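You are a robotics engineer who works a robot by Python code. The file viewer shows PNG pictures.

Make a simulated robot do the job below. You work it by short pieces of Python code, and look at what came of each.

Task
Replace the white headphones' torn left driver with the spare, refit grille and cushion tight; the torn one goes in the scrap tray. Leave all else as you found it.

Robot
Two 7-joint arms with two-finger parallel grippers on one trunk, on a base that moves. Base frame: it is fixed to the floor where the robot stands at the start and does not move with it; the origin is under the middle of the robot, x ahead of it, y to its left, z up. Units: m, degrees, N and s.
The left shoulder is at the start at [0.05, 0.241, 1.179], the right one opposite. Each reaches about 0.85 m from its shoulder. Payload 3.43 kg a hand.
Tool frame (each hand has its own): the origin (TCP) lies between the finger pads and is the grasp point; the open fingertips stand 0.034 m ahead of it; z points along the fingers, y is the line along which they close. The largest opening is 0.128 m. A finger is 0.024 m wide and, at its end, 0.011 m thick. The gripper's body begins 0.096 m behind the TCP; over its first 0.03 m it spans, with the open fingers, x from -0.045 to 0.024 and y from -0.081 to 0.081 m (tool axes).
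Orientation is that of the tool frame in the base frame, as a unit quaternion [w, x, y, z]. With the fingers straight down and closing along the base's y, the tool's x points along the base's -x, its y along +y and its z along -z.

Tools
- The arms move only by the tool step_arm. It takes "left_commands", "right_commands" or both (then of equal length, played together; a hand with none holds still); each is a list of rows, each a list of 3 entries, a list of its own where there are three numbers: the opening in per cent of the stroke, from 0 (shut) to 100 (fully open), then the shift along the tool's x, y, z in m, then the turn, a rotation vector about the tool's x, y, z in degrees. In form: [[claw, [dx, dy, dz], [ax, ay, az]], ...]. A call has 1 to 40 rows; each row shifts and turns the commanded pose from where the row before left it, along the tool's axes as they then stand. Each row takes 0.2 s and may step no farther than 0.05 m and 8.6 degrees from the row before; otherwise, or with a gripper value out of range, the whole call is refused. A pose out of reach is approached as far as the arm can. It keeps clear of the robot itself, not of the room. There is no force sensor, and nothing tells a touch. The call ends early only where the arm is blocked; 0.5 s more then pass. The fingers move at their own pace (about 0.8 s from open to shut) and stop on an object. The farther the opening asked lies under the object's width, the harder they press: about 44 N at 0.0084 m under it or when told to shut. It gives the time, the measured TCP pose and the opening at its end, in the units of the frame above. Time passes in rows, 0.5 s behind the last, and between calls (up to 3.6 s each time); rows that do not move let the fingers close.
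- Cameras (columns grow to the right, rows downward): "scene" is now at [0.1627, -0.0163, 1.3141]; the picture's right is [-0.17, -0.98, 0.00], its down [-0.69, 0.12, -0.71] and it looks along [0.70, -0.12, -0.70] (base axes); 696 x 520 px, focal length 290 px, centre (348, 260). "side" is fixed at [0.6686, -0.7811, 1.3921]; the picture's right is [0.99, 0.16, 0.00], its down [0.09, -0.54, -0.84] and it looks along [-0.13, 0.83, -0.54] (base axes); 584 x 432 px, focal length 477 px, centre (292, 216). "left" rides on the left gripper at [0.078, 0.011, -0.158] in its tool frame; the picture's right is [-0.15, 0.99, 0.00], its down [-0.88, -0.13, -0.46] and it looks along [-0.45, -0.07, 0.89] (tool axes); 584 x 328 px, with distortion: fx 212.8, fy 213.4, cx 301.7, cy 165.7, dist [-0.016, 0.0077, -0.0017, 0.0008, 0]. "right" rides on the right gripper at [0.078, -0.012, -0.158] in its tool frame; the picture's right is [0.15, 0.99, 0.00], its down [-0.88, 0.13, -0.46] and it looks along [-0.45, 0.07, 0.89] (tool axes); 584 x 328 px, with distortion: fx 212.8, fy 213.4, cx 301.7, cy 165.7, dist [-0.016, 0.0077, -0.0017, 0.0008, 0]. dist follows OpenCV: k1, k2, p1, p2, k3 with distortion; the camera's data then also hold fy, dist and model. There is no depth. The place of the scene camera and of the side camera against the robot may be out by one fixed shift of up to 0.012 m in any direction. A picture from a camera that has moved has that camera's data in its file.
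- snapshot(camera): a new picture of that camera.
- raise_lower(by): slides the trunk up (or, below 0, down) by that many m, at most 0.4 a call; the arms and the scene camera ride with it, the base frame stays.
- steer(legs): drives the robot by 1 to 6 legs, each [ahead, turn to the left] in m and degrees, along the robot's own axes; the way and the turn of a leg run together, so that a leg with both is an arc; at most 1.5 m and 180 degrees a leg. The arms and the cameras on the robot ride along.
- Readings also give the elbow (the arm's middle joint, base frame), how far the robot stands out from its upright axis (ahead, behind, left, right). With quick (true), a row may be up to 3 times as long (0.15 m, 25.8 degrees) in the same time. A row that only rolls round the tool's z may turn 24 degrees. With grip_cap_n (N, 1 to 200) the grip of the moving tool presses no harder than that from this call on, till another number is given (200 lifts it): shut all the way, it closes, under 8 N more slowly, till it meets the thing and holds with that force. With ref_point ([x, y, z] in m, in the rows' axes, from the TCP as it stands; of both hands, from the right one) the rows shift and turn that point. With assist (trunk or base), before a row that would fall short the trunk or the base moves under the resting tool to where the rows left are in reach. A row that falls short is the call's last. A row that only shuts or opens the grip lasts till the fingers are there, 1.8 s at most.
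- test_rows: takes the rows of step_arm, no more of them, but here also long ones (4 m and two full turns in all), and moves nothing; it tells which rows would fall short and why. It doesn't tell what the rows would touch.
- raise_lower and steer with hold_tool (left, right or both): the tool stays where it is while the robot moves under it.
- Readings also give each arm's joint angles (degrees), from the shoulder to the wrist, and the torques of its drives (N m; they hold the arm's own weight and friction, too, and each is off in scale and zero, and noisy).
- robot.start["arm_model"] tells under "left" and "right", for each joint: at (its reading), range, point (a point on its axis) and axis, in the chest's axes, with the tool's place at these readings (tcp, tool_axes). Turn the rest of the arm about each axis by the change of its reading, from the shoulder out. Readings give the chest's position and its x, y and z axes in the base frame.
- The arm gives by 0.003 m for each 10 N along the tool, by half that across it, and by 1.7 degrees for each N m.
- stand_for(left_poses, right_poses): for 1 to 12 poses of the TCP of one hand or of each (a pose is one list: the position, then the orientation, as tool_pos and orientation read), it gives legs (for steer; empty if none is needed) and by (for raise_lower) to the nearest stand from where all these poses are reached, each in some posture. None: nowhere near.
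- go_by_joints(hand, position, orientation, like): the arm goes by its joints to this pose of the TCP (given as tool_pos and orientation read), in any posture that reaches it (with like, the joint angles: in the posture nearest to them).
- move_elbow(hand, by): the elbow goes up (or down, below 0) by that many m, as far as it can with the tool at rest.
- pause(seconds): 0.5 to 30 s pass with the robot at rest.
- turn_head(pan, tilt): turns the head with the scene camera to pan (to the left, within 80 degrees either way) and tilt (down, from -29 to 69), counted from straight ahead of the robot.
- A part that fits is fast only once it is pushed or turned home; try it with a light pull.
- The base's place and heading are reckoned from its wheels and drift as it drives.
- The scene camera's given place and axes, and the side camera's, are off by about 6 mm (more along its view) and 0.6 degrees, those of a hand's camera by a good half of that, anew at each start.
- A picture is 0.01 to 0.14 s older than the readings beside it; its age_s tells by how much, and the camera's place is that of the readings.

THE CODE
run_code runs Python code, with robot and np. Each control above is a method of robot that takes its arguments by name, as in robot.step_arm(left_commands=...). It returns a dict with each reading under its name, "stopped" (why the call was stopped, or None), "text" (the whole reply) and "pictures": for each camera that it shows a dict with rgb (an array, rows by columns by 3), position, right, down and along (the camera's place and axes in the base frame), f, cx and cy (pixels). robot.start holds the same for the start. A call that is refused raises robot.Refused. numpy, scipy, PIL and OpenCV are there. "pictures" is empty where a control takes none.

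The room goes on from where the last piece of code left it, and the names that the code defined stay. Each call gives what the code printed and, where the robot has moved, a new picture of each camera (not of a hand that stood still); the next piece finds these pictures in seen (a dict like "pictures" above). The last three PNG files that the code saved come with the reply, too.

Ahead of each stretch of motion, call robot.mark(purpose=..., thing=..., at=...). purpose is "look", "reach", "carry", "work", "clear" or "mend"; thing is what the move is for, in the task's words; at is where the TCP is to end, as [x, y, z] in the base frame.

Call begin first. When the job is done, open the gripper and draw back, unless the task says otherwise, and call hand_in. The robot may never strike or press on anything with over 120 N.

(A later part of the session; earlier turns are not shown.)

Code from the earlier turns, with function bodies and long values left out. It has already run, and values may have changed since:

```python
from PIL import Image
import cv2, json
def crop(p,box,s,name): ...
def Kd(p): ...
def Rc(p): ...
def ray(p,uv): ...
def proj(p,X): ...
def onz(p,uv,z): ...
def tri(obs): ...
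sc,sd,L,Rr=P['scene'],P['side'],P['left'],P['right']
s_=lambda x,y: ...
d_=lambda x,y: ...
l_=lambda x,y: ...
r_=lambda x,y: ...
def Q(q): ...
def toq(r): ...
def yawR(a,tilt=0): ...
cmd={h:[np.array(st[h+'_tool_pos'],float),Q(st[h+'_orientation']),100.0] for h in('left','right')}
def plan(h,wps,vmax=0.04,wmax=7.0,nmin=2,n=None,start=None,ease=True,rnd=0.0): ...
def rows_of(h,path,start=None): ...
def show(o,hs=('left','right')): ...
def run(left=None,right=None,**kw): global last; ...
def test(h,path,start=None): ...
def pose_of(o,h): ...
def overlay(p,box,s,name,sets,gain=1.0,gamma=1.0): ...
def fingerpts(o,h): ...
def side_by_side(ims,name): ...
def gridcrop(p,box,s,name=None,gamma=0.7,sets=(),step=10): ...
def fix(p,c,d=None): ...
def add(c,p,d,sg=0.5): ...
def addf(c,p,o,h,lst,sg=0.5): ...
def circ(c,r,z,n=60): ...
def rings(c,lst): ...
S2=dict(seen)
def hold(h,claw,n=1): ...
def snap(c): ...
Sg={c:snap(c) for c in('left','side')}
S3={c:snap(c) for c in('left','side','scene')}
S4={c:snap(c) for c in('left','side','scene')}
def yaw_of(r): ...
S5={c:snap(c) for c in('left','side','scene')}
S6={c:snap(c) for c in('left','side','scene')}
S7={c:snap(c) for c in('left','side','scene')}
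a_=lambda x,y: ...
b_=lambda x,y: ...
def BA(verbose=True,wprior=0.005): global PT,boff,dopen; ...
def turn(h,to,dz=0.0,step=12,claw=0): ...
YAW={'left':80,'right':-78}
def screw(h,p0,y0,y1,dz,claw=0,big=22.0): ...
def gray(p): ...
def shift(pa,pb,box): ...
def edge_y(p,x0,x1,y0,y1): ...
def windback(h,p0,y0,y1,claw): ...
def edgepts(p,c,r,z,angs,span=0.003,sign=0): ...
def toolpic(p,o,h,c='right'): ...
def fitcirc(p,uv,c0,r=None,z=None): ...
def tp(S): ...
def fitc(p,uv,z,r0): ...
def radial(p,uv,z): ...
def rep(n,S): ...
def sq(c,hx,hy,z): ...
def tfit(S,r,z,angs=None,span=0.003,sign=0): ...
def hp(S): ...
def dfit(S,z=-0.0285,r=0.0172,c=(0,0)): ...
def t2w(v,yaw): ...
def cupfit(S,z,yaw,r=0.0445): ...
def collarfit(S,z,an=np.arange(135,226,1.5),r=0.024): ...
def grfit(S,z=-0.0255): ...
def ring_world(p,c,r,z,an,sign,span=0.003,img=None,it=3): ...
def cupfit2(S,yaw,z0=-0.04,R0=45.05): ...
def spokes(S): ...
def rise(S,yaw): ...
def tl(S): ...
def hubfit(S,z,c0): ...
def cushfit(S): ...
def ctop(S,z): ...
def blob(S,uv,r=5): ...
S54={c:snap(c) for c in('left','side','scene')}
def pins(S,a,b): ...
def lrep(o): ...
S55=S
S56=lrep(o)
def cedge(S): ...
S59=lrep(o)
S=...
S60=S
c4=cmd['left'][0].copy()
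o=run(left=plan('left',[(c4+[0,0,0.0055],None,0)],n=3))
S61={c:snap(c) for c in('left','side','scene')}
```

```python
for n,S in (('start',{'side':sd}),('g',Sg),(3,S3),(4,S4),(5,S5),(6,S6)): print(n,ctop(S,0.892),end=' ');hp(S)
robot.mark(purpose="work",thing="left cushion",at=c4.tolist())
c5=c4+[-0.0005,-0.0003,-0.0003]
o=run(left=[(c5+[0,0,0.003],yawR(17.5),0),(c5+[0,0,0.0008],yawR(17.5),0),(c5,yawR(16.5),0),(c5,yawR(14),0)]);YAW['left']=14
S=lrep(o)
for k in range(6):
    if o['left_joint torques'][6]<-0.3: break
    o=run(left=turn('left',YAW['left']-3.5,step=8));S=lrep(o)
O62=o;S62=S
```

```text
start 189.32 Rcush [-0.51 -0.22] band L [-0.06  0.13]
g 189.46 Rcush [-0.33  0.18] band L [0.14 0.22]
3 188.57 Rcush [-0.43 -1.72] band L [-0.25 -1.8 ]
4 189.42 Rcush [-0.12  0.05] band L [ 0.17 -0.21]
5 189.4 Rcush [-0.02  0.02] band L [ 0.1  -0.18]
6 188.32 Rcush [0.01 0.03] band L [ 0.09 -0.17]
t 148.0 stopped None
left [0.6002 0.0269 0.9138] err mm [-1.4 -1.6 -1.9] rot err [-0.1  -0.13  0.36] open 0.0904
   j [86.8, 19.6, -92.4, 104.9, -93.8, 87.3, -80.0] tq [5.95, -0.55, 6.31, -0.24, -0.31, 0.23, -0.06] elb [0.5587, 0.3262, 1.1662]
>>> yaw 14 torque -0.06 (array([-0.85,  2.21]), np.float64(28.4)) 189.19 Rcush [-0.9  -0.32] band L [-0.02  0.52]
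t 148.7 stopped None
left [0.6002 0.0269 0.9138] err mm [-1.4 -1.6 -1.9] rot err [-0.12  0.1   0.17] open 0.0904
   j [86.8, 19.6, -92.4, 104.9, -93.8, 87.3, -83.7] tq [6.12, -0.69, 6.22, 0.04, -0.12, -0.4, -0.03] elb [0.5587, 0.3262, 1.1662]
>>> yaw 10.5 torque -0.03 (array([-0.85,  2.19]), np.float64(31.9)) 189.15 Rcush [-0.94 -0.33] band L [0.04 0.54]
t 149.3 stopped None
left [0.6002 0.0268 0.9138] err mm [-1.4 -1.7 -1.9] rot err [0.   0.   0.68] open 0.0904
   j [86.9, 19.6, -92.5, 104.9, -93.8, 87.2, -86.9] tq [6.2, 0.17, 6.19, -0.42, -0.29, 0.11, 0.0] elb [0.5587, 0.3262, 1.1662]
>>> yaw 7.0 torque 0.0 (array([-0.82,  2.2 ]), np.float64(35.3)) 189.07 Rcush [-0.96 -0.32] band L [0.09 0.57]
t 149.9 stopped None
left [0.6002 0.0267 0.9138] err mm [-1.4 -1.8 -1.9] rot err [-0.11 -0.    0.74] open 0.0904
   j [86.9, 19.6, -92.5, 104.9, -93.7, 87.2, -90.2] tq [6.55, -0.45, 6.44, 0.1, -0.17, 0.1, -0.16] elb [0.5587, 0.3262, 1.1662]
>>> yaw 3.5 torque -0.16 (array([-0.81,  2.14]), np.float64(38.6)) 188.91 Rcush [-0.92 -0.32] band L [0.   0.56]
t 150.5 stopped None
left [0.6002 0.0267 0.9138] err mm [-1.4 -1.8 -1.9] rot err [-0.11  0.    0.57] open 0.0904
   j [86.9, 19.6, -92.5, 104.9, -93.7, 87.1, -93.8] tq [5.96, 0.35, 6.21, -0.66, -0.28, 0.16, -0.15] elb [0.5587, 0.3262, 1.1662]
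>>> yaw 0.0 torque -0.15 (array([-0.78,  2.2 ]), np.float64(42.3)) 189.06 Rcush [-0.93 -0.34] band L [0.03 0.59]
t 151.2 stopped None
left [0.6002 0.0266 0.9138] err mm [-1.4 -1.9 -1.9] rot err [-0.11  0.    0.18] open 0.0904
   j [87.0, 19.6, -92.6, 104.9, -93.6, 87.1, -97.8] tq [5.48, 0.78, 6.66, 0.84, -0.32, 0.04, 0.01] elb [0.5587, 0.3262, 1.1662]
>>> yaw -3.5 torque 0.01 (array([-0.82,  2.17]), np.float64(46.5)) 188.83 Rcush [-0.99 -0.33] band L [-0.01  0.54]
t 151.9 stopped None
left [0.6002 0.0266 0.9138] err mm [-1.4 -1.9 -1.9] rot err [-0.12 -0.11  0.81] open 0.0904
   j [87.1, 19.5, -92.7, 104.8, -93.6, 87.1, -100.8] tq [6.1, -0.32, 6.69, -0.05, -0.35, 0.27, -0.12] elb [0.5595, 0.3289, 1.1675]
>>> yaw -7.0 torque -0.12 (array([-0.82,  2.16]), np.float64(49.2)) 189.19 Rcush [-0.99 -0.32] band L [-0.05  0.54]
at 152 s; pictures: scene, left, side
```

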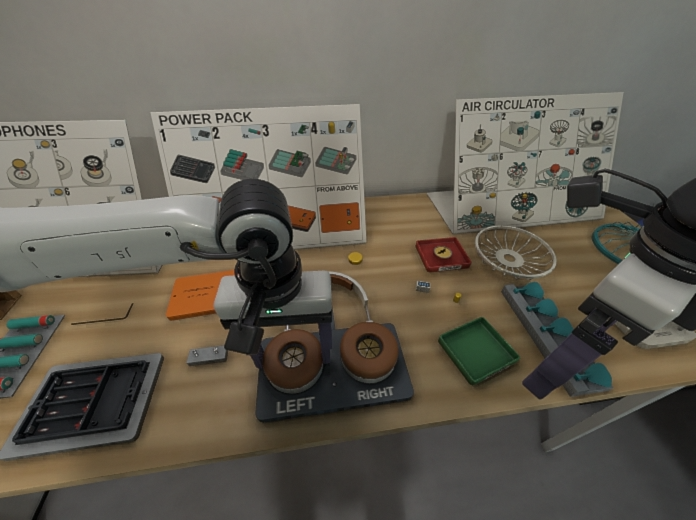

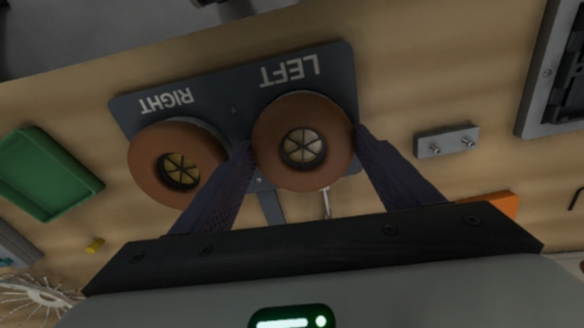

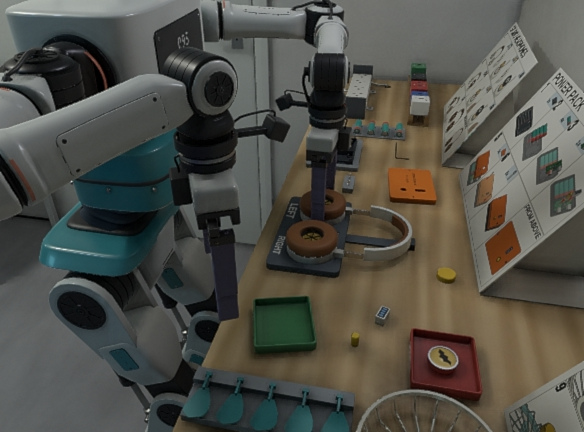

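```python
def holefit(S,z=-0.0215):
    q=tl(S);rgb=q['rgb'].astype(np.float32);q2=dict(q);q2['rgb']=np.repeat((rgb[...,0]-rgb[...,2])[...,None],3,2)
    c=(-0.0015,0.002);an=np.radians(np.r_[np.arange(-100,101,2.)])
    e=edgepts(q2,c,0.0205,z,an,span=0.003,sign=1)
    f1=fitc(q,e,z,0.02)[0]
    ef=radial(q,edgepts(q2,c,0.046,-0.027,np.radians(np.r_[np.arange(-30,31,1.5)]),span=0.004,sign=-1),-0.027)
    en=radial(q,edgepts(q2,c,0.046,-0.027,np.radians(np.r_[np.arange(150,211,1.5)]),span=0.004,sign=-1),-0.027)
    return f1.round(2),'far',np.median(ef).round(2),'near',np.median(en).round(2)
for n,S in (('2',S2),('g',Sg),(3,S3),(4,S4),(5,S5),(6,S6),(7,S7),(54,S54),(55,S55),(56,S56),(60,S60),(61,S61),(62,S62)):
    print(n,holefit(S),hubfit(S,-0.029,(303.6,146.3))[0] if n!=7 else '')
side_by_side([gridcrop(S['left'],(245,85,365,200),3.5,gamma=0.6) for S in (Sg,S55,S62)],'a.png')
side_by_side([gridcrop(S['side'],(295,182,352,230),7.5,gamma=0.6) for S in (Sg,S55,S62)],'b.png')
```

```text
2 (array([-2.19,  3.83, 21.26]), 'far', np.float64(47.54), 'near', np.float64(48.15)) [-1.24  3.6 ]
g (array([-2.19,  2.66, 21.27]), 'far', np.float64(47.45), 'near', np.float64(48.33)) [-1.38  2.34]
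3 (array([-2.23,  2.7 , 21.31]), 'far', np.float64(47.06), 'near', np.float64(48.4)) [-1.35  2.35]
4 (array([-2.23,  2.64, 21.22]), 'far', np.float64(47.27), 'near', np.float64(48.2)) [-1.65  2.75]
5 (array([-1.52,  2.48, 20.95]), 'far', np.float64(46.89), 'near', np.float64(47.96)) [-1.49  2.79]
6 (array([-1.49,  2.55, 20.84]), 'far', np.float64(46.71), 'near', np.float64(47.99)) [-2.86  2.92]
7 (array([ 0.9 ,  2.26, 20.87]), 'far', np.float64(47.07), 'near', np.float64(46.32)) 
54 (array([-1.28,  2.62, 20.86]), 'far', np.float64(47.31), 'near', np.float64(48.08)) [-1.2   2.47]
55 (array([-1.94,  2.39, 21.53]), 'far', np.float64(47.92), 'near', np.float64(48.33)) [-0.83  2.35]
56 (array([-1.86,  2.32, 21.47]), 'far', np.float64(47.96), 'near', np.float64(48.76)) [-0.85  2.35]
60 (array([-1.98,  2.36, 21.53]), 'far', np.float64(47.86), 'near', np.float64(48.65)) [-0.76  2.2 ]
61 (array([-1.98,  2.26, 21.53]), 'far', np.float64(47.98), 'near', np.float64(48.62)) [-0.89  2.16]
62 (array([-1.86,  2.39, 21.47]), 'far', np.float64(47.93), 'near', np.float64(48.45)) [-0.82  2.16]
at 152 s; pictures: a.png, b.png
```

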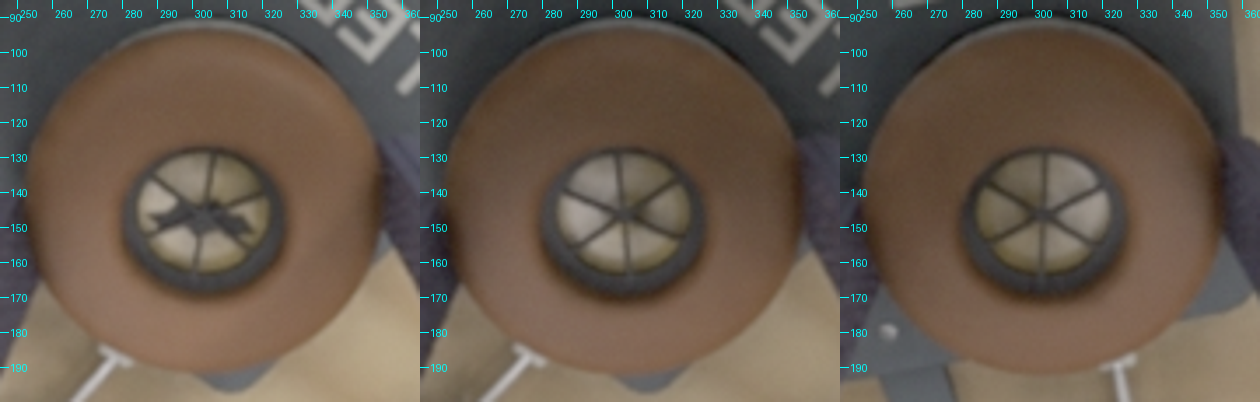

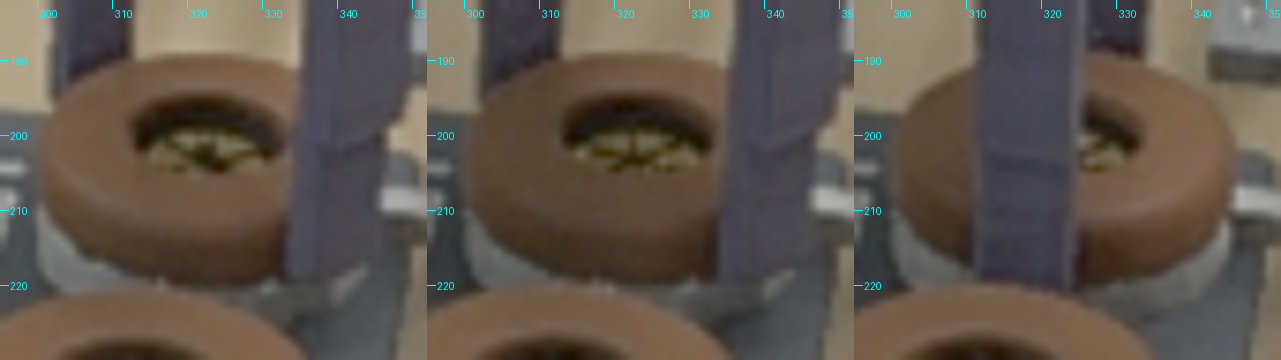

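```python
c6=cmd['left'][0].copy()
robot.mark(purpose="work",thing="left cushion",at=(c6-[0,0,0.006]).tolist())
o=run(left=[(c6-[0,0,dz],yawR(-6.5),0) for dz in (0.002,0.004,0.006,0.006)]);YAW['left']=-6.5
O63=o;S63={c:snap(c) for c in('left','side','scene')}
for n,S in ((62,S62),(63,S63)): print(n,holefit(S),hubfit(S,-0.029,(303.6,146.3)),end=' ');hp(S)
print('side cushion shift',shift(S62['side'],S63['side'],(327,186,347,222)),'finger',shift(S62['side'],S63['side'],(306,150,332,185)))
side_by_side([gridcrop(S['left'],(245,85,365,200),5,gamma=0.6) for S in (S62,S63)],'a.png')
side_by_side([gridcrop(S['side'],(295,182,352,230),11,gamma=0.6) for S in (S62,S63)],'b.png')
```

```text
t 152.7 stopped None
left [0.6002 0.0265 0.9138] err mm [-1.4 -2.   4.1] rot err [-0.11  0.12 -0.5 ] open 0.0904
   j [87.0, 19.5, -92.7, 104.7, -93.7, 87.1, -101.6] tq [2.76, 0.45, 3.22, -0.23, -0.43, -0.59, 0.31] elb [0.5578, 0.3256, 1.1662]
62 (array([-1.86,  2.39, 21.47]), 'far', np.float64(47.93), 'near', np.float64(48.45)) (array([-0.82,  2.16]), np.float64(49.2)) Rcush [-0.99 -0.32] band L [-0.05  0.54]
63 (array([-1.65,  2.41, 21.45]), 'far', np.float64(47.97), 'near', np.float64(48.52)) (array([-0.82,  2.28]), np.float64(50.0)) Rcush [-0.96 -0.3 ] band L [0.02 0.57]
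side cushion shift [0.12 0.04] finger [-0.69 -0.09]
at 153 s; pictures: scene, side, a.png, b.png
```

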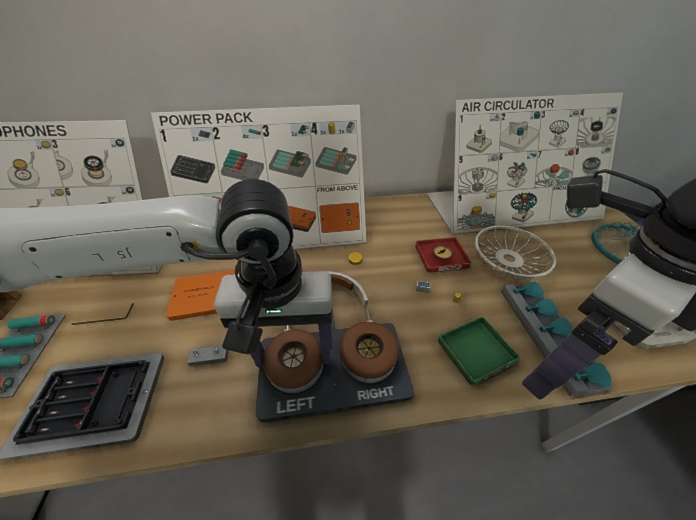

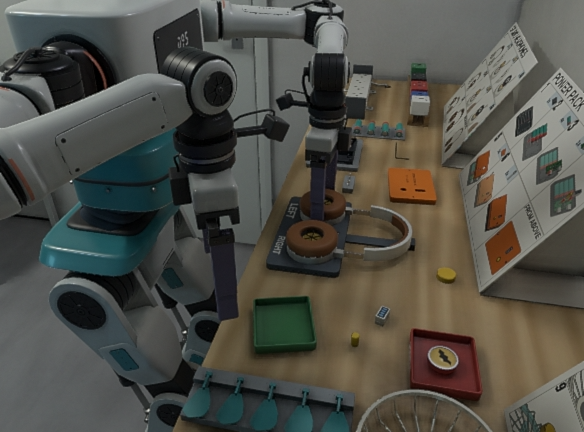

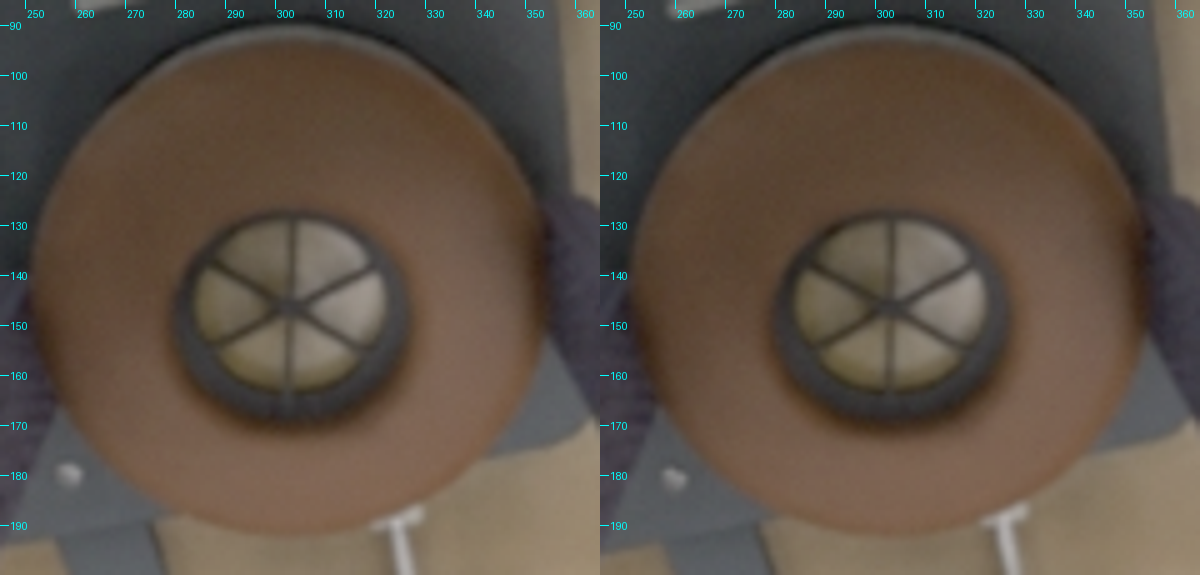

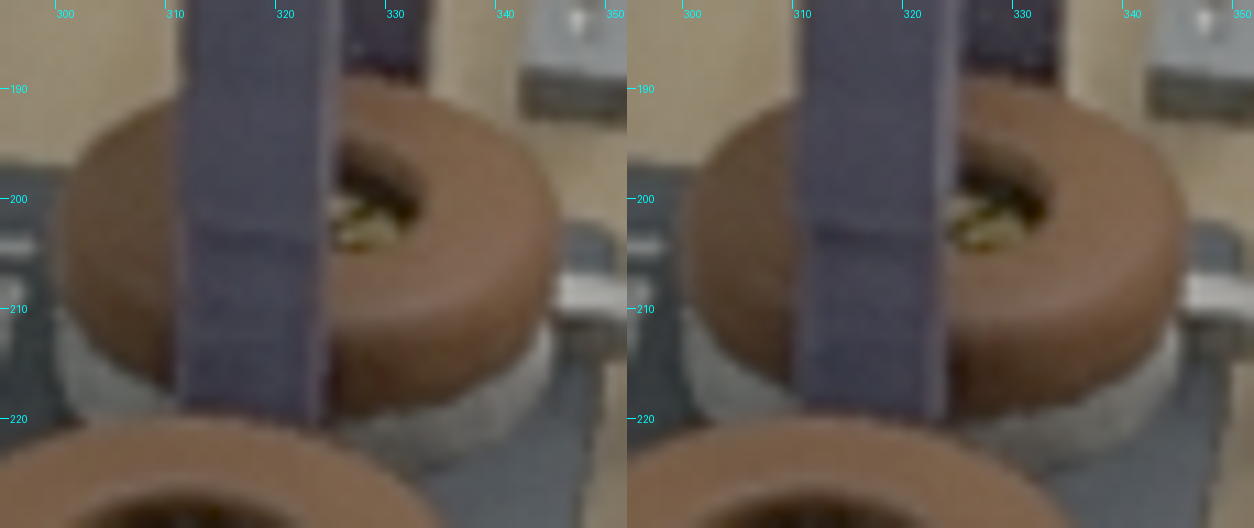

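```python
robot.mark(purpose="work",thing="left cushion",at=(c6-[0,0,0.011]).tolist())
o=run(left=[(c6-[0,0,dz],yawR(-6.5),0) for dz in (0.0085,0.011,0.011)])
O64=o;S64={c:snap(c) for c in('left','side','scene')}
robot.mark(purpose="work",thing="left cushion",at=(c6+[0,0,0.005]).tolist())
o=run(left=[(c6+[0,0,dz],yawR(-6.5),0) for dz in (-0.007,-0.002,0.001,0.003,0.005)])
O65=o;S65={c:snap(c) for c in('left','side','scene')}
for n,S in ((63,S63),(64,S64),(65,S65)): print(n,holefit(S),hubfit(S,-0.029,(303.6,146.3)),end=' ');hp(S)
print('side cushion shift',shift(S62['side'],S64['side'],(327,186,347,222)),shift(S62['side'],S65['side'],(327,186,347,222)))
side_by_side([gridcrop(S['left'],(245,85,365,200),5,gamma=0.6) for S in (S64,S65)],'a.png')
side_by_side([gridcrop(S['side'],(280,175,380,275),6) for S in (S64,S65)],'b.png')
```

```text
t 153.4 stopped None
left [0.6002 0.0265 0.9137] err mm [-1.4 -2.   9. ] rot err [-0.23  0.01 -0.5 ] open 0.0904
   j [86.9, 19.5, -92.6, 104.7, -93.7, 87.0, -101.7] tq [0.11, -0.51, -0.19, -0.5, -0.31, -1.08, 0.4] elb [0.5578, 0.3256, 1.1662]
t 154.7 stopped None
left [0.6004 0.0274 0.9179] err mm [-1.2 -1.1 -2.8] rot err [ 0.11 -0.01 -0.27] open 0.0904
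   j [87.4, 19.4, -92.5, 104.9, -93.3, 87.6, -101.1] tq [7.28, 0.61, 8.28, -0.19, 0.03, 0.15, 0.14] elb [0.5587, 0.3268, 1.1647]
63 (array([-1.65,  2.41, 21.45]), 'far', np.float64(47.97), 'near', np.float64(48.52)) (array([-0.82,  2.28]), np.float64(50.0)) Rcush [-0.96 -0.3 ] band L [0.02 0.57]
64 (array([-1.77,  2.36, 21.37]), 'far', np.float64(48.03), 'near', np.float64(48.66)) (array([-0.82,  2.29]), np.float64(50.0)) Rcush [-0.99 -0.29] band L [0.05 0.59]
65 (array([-1.81,  2.31, 21.45]), 'far', np.float64(48.02), 'near', np.float64(48.65)) (array([-0.83,  2.26]), np.float64(50.0)) Rcush [-0.89 -1.06] band L [-0.35 -0.73]
side cushion shift [0.14 0.06] [ 0.18 -0.87]
at 155 s; pictures: scene, side, a.png, b.png
```

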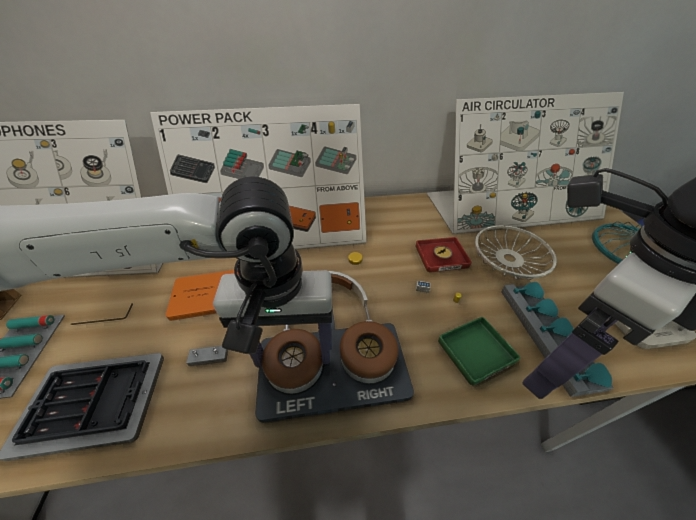

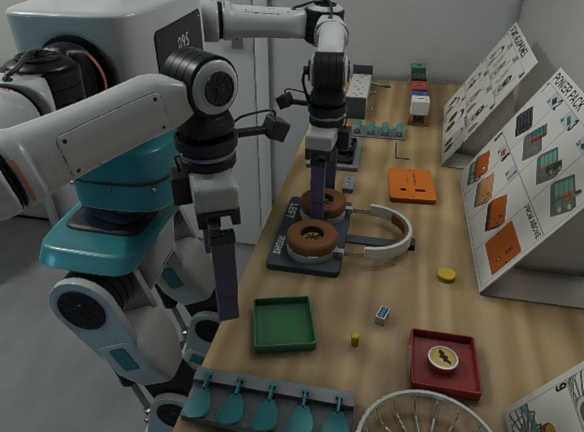

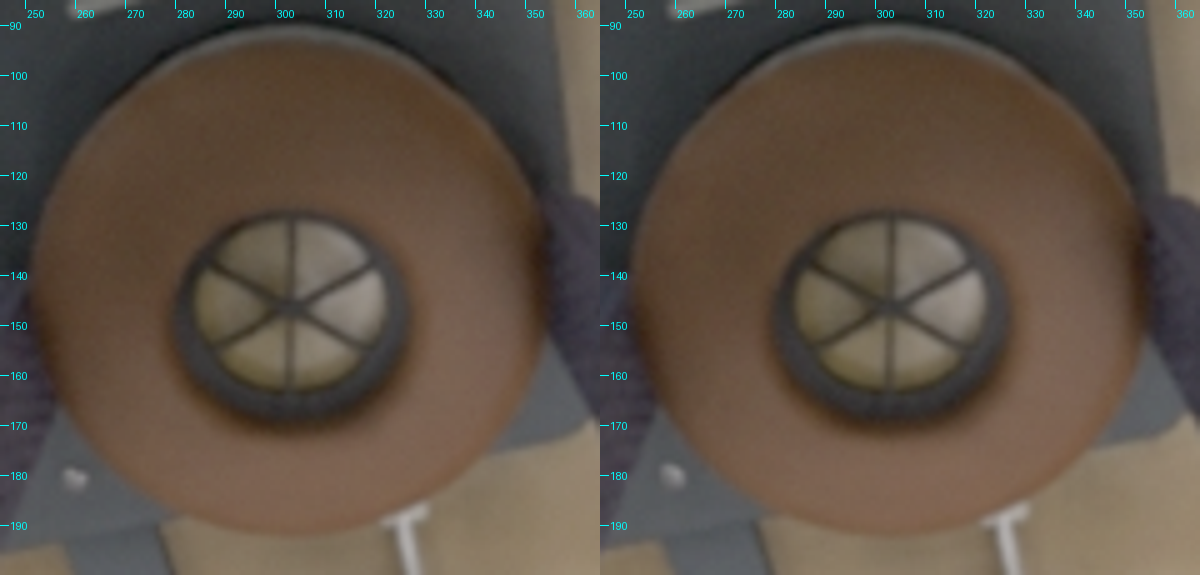

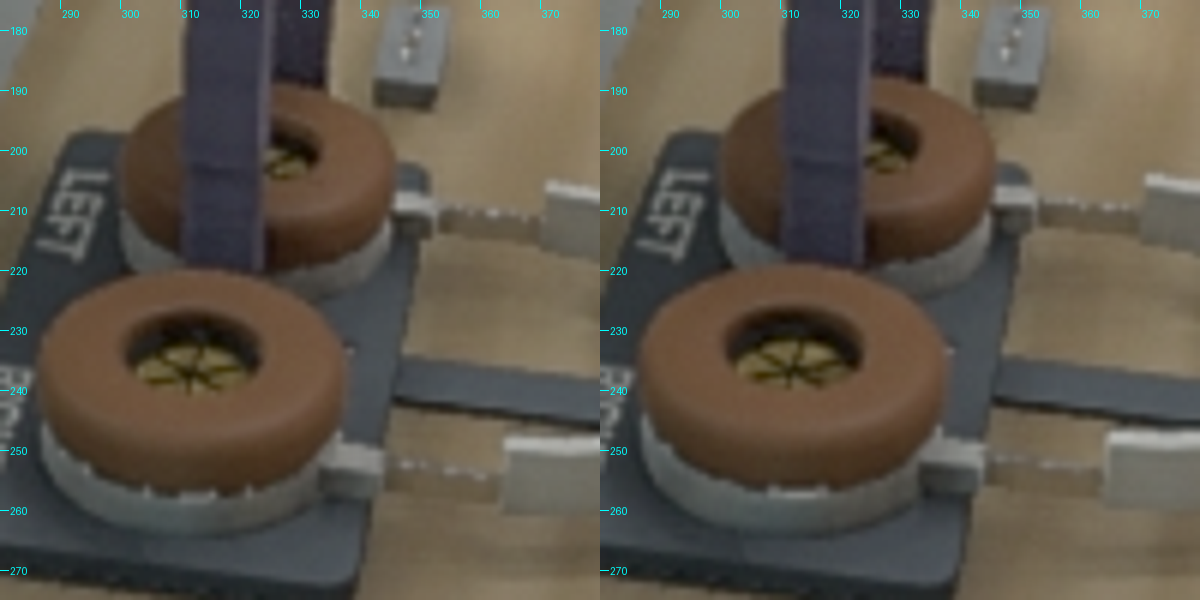

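```python
robot.mark(purpose="work",thing="left cushion",at=c6.tolist())
c7=c6+[-0.0004,-0.0002,0]
o=run(left=[(c7+[0,0,dz],yawR(-6.5),0) for dz in (0.003,0.001,-0.0008,-0.0008)]+[(c7+[0,0,-0.0008],yawR(-6.5),81)])
O66=o;S66={c:snap(c) for c in('left','side','scene')}
print(holefit(S66),hubfit(S66,-0.029,(303.6,146.3)));hp(S66)
if o['left_opening']>0.099:
    lp=np.array([0.54,0.25,1.03])
    robot.mark(purpose="clear",thing="left cushion",at=lp.tolist())
    pl=plan('left',[(c7+[0,0,0.075],None,81),(lp,None,81)],vmax=0.035,rnd=0.6)
    pl=[(p,r,(81 if p[2]<0.97 else 100)) for p,r,c in pl]
    print([(p[0].round(3).tolist(),p[2]) for p in pl])
    o=run(left=pl)
    O67=o;S67={c:snap(c) for c in('left','side','scene')};hp(S67)
    side_by_side([gridcrop(S['side'],(260,175,420,285),4) for S in ({'side':sd},S67)],'a.png')
    gridcrop(S67['scene'],(245,230,530,430),4.5,'b.png')
    d=np.abs(cv2.GaussianBlur(sd['rgb'].astype(np.float32),(0,0),1)/sd['rgb'].mean()-cv2.GaussianBlur(S67['side']['rgb'].astype(np.float32),(0,0),1)/S67['side']['rgb'].mean()).max(2)
    side_by_side([Image.fromarray(sd['rgb']),Image.fromarray(np.clip(d*400,0,255).astype(np.uint8)).convert('RGB')],'c.png')
```

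```text
t 156.1 stopped None
left [0.6012 0.0281 0.9148] err mm [-0.  -0.2 -0.1] rot err [-0.12 -0.11 -0.38] open 0.1034
   j [86.9, 19.5, -92.7, 105.0, -93.8, 87.0, -101.2] tq [6.59, 0.03, 6.79, -0.08, -0.25, 0.08, 0.44] elb [0.5571, 0.3272, 1.166]
(array([-1.39,  2.59, 21.6 ]), 'far', np.float64(48.26), 'near', np.float64(48.26)) (array([-0.34,  2.48]), np.float64(51.2))
Rcush [-0.7  -0.33] band L [-0.21  0.27]
[([0.601, 0.028, 0.927], 81), ([0.601, 0.028, 0.952], 81), ([0.6, 0.032, 0.983], 100), ([0.594, 0.055, 0.995], 100), ([0.585, 0.087, 1.001], 100), ([0.576, 0.119, 1.007], 100), ([0.567, 0.151, 1.012], 100), ([0.559, 0.183, 1.018], 100), ([0.55, 0.215, 1.024], 100), ([0.543, 0.239, 1.028], 100), ([0.54, 0.25, 1.03], 100)]
t 158.7 stopped None
left [0.5394 0.2509 1.0287] err mm [-0.6  0.9 -1.3] rot err [-0.12 -0.11 -0.5 ] open 0.1275
   j [97.0, 65.2, -80.2, 130.8, -77.1, 100.1, -119.8] tq [3.83, -0.72, 6.0, -1.53, -0.17, 0.18, 0.37] elb [0.4087, 0.5161, 1.2096]
Rcush [-0.77 -0.35] band L [-0.02  0.39]
at 159 s; pictures: scene, left, side, a.png, b.png, c.png
```

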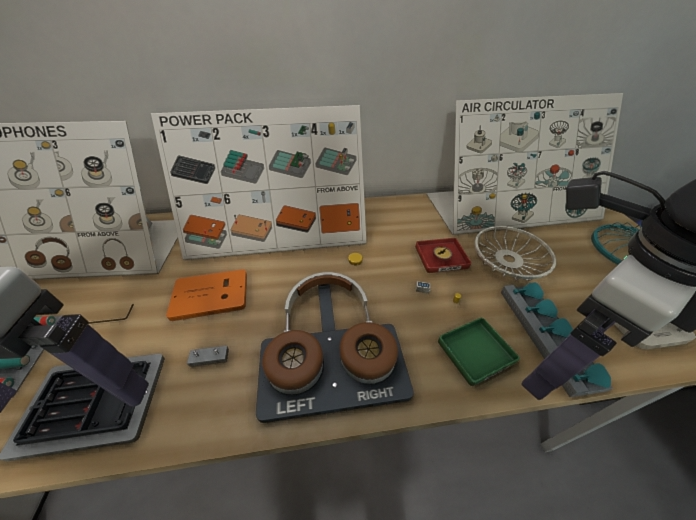

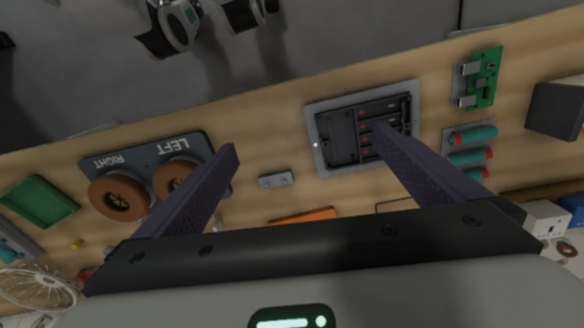

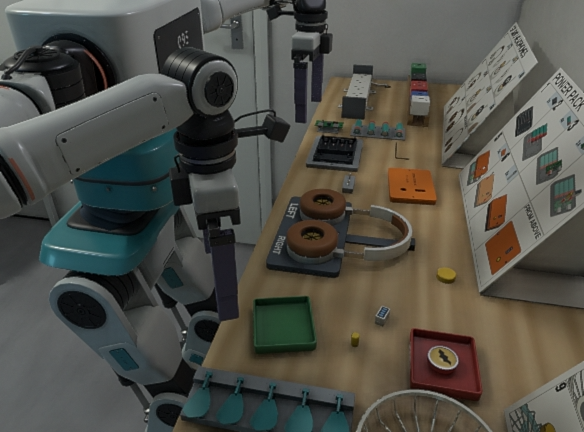

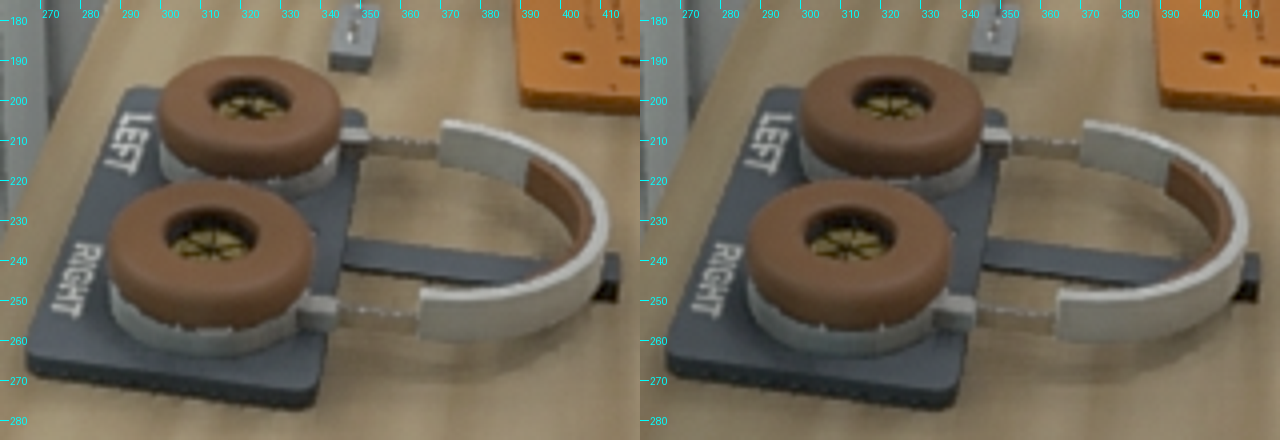

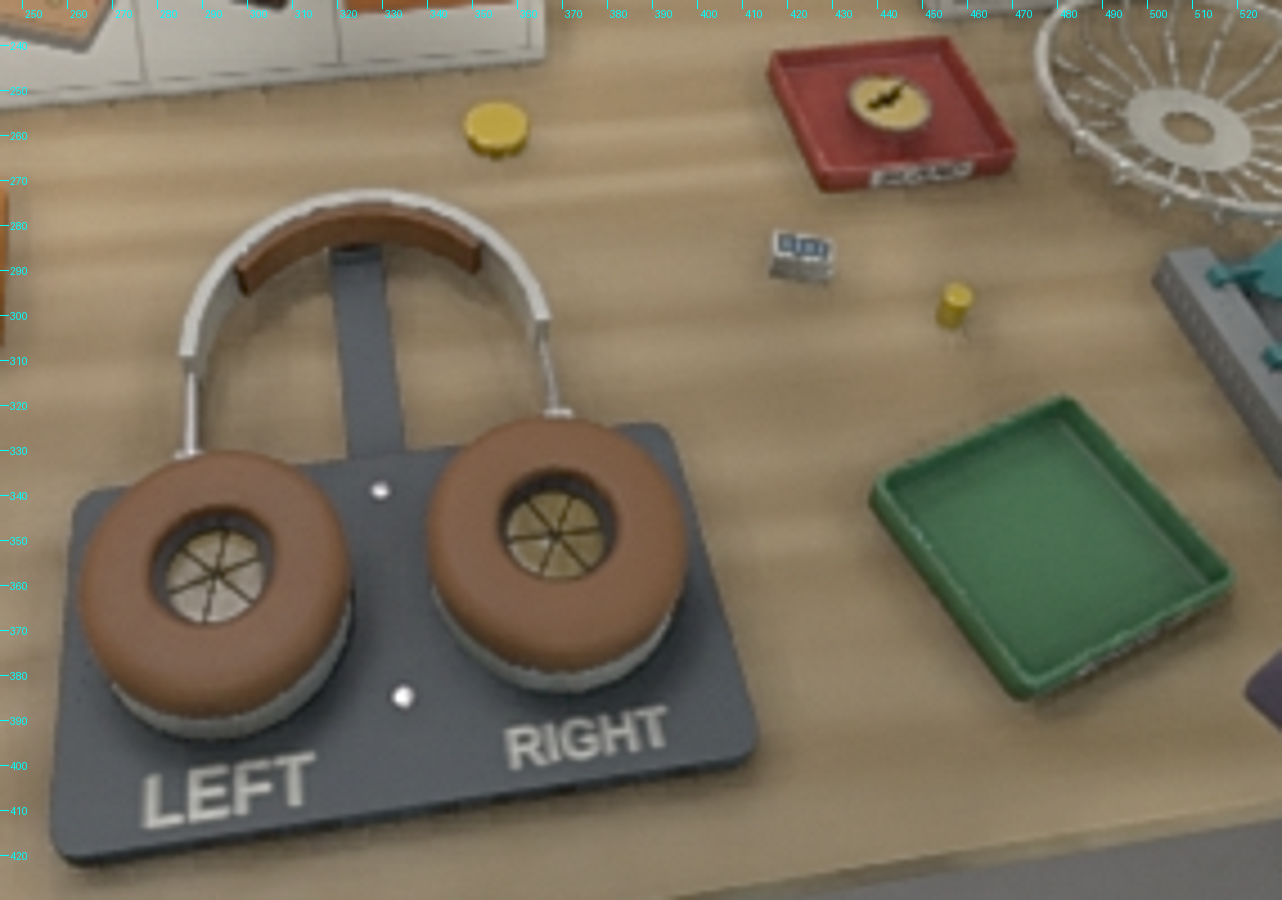

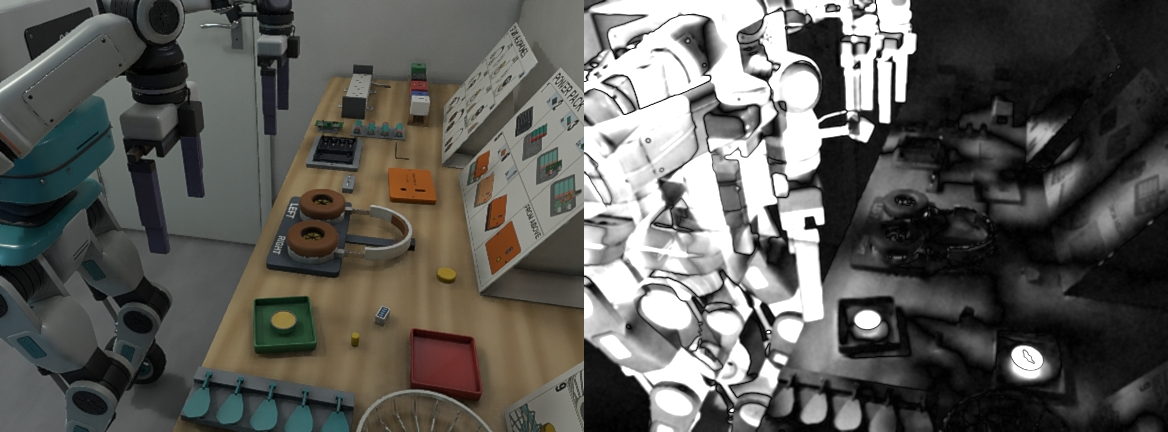

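Request:
hand_in()

```text
Handed in.
```

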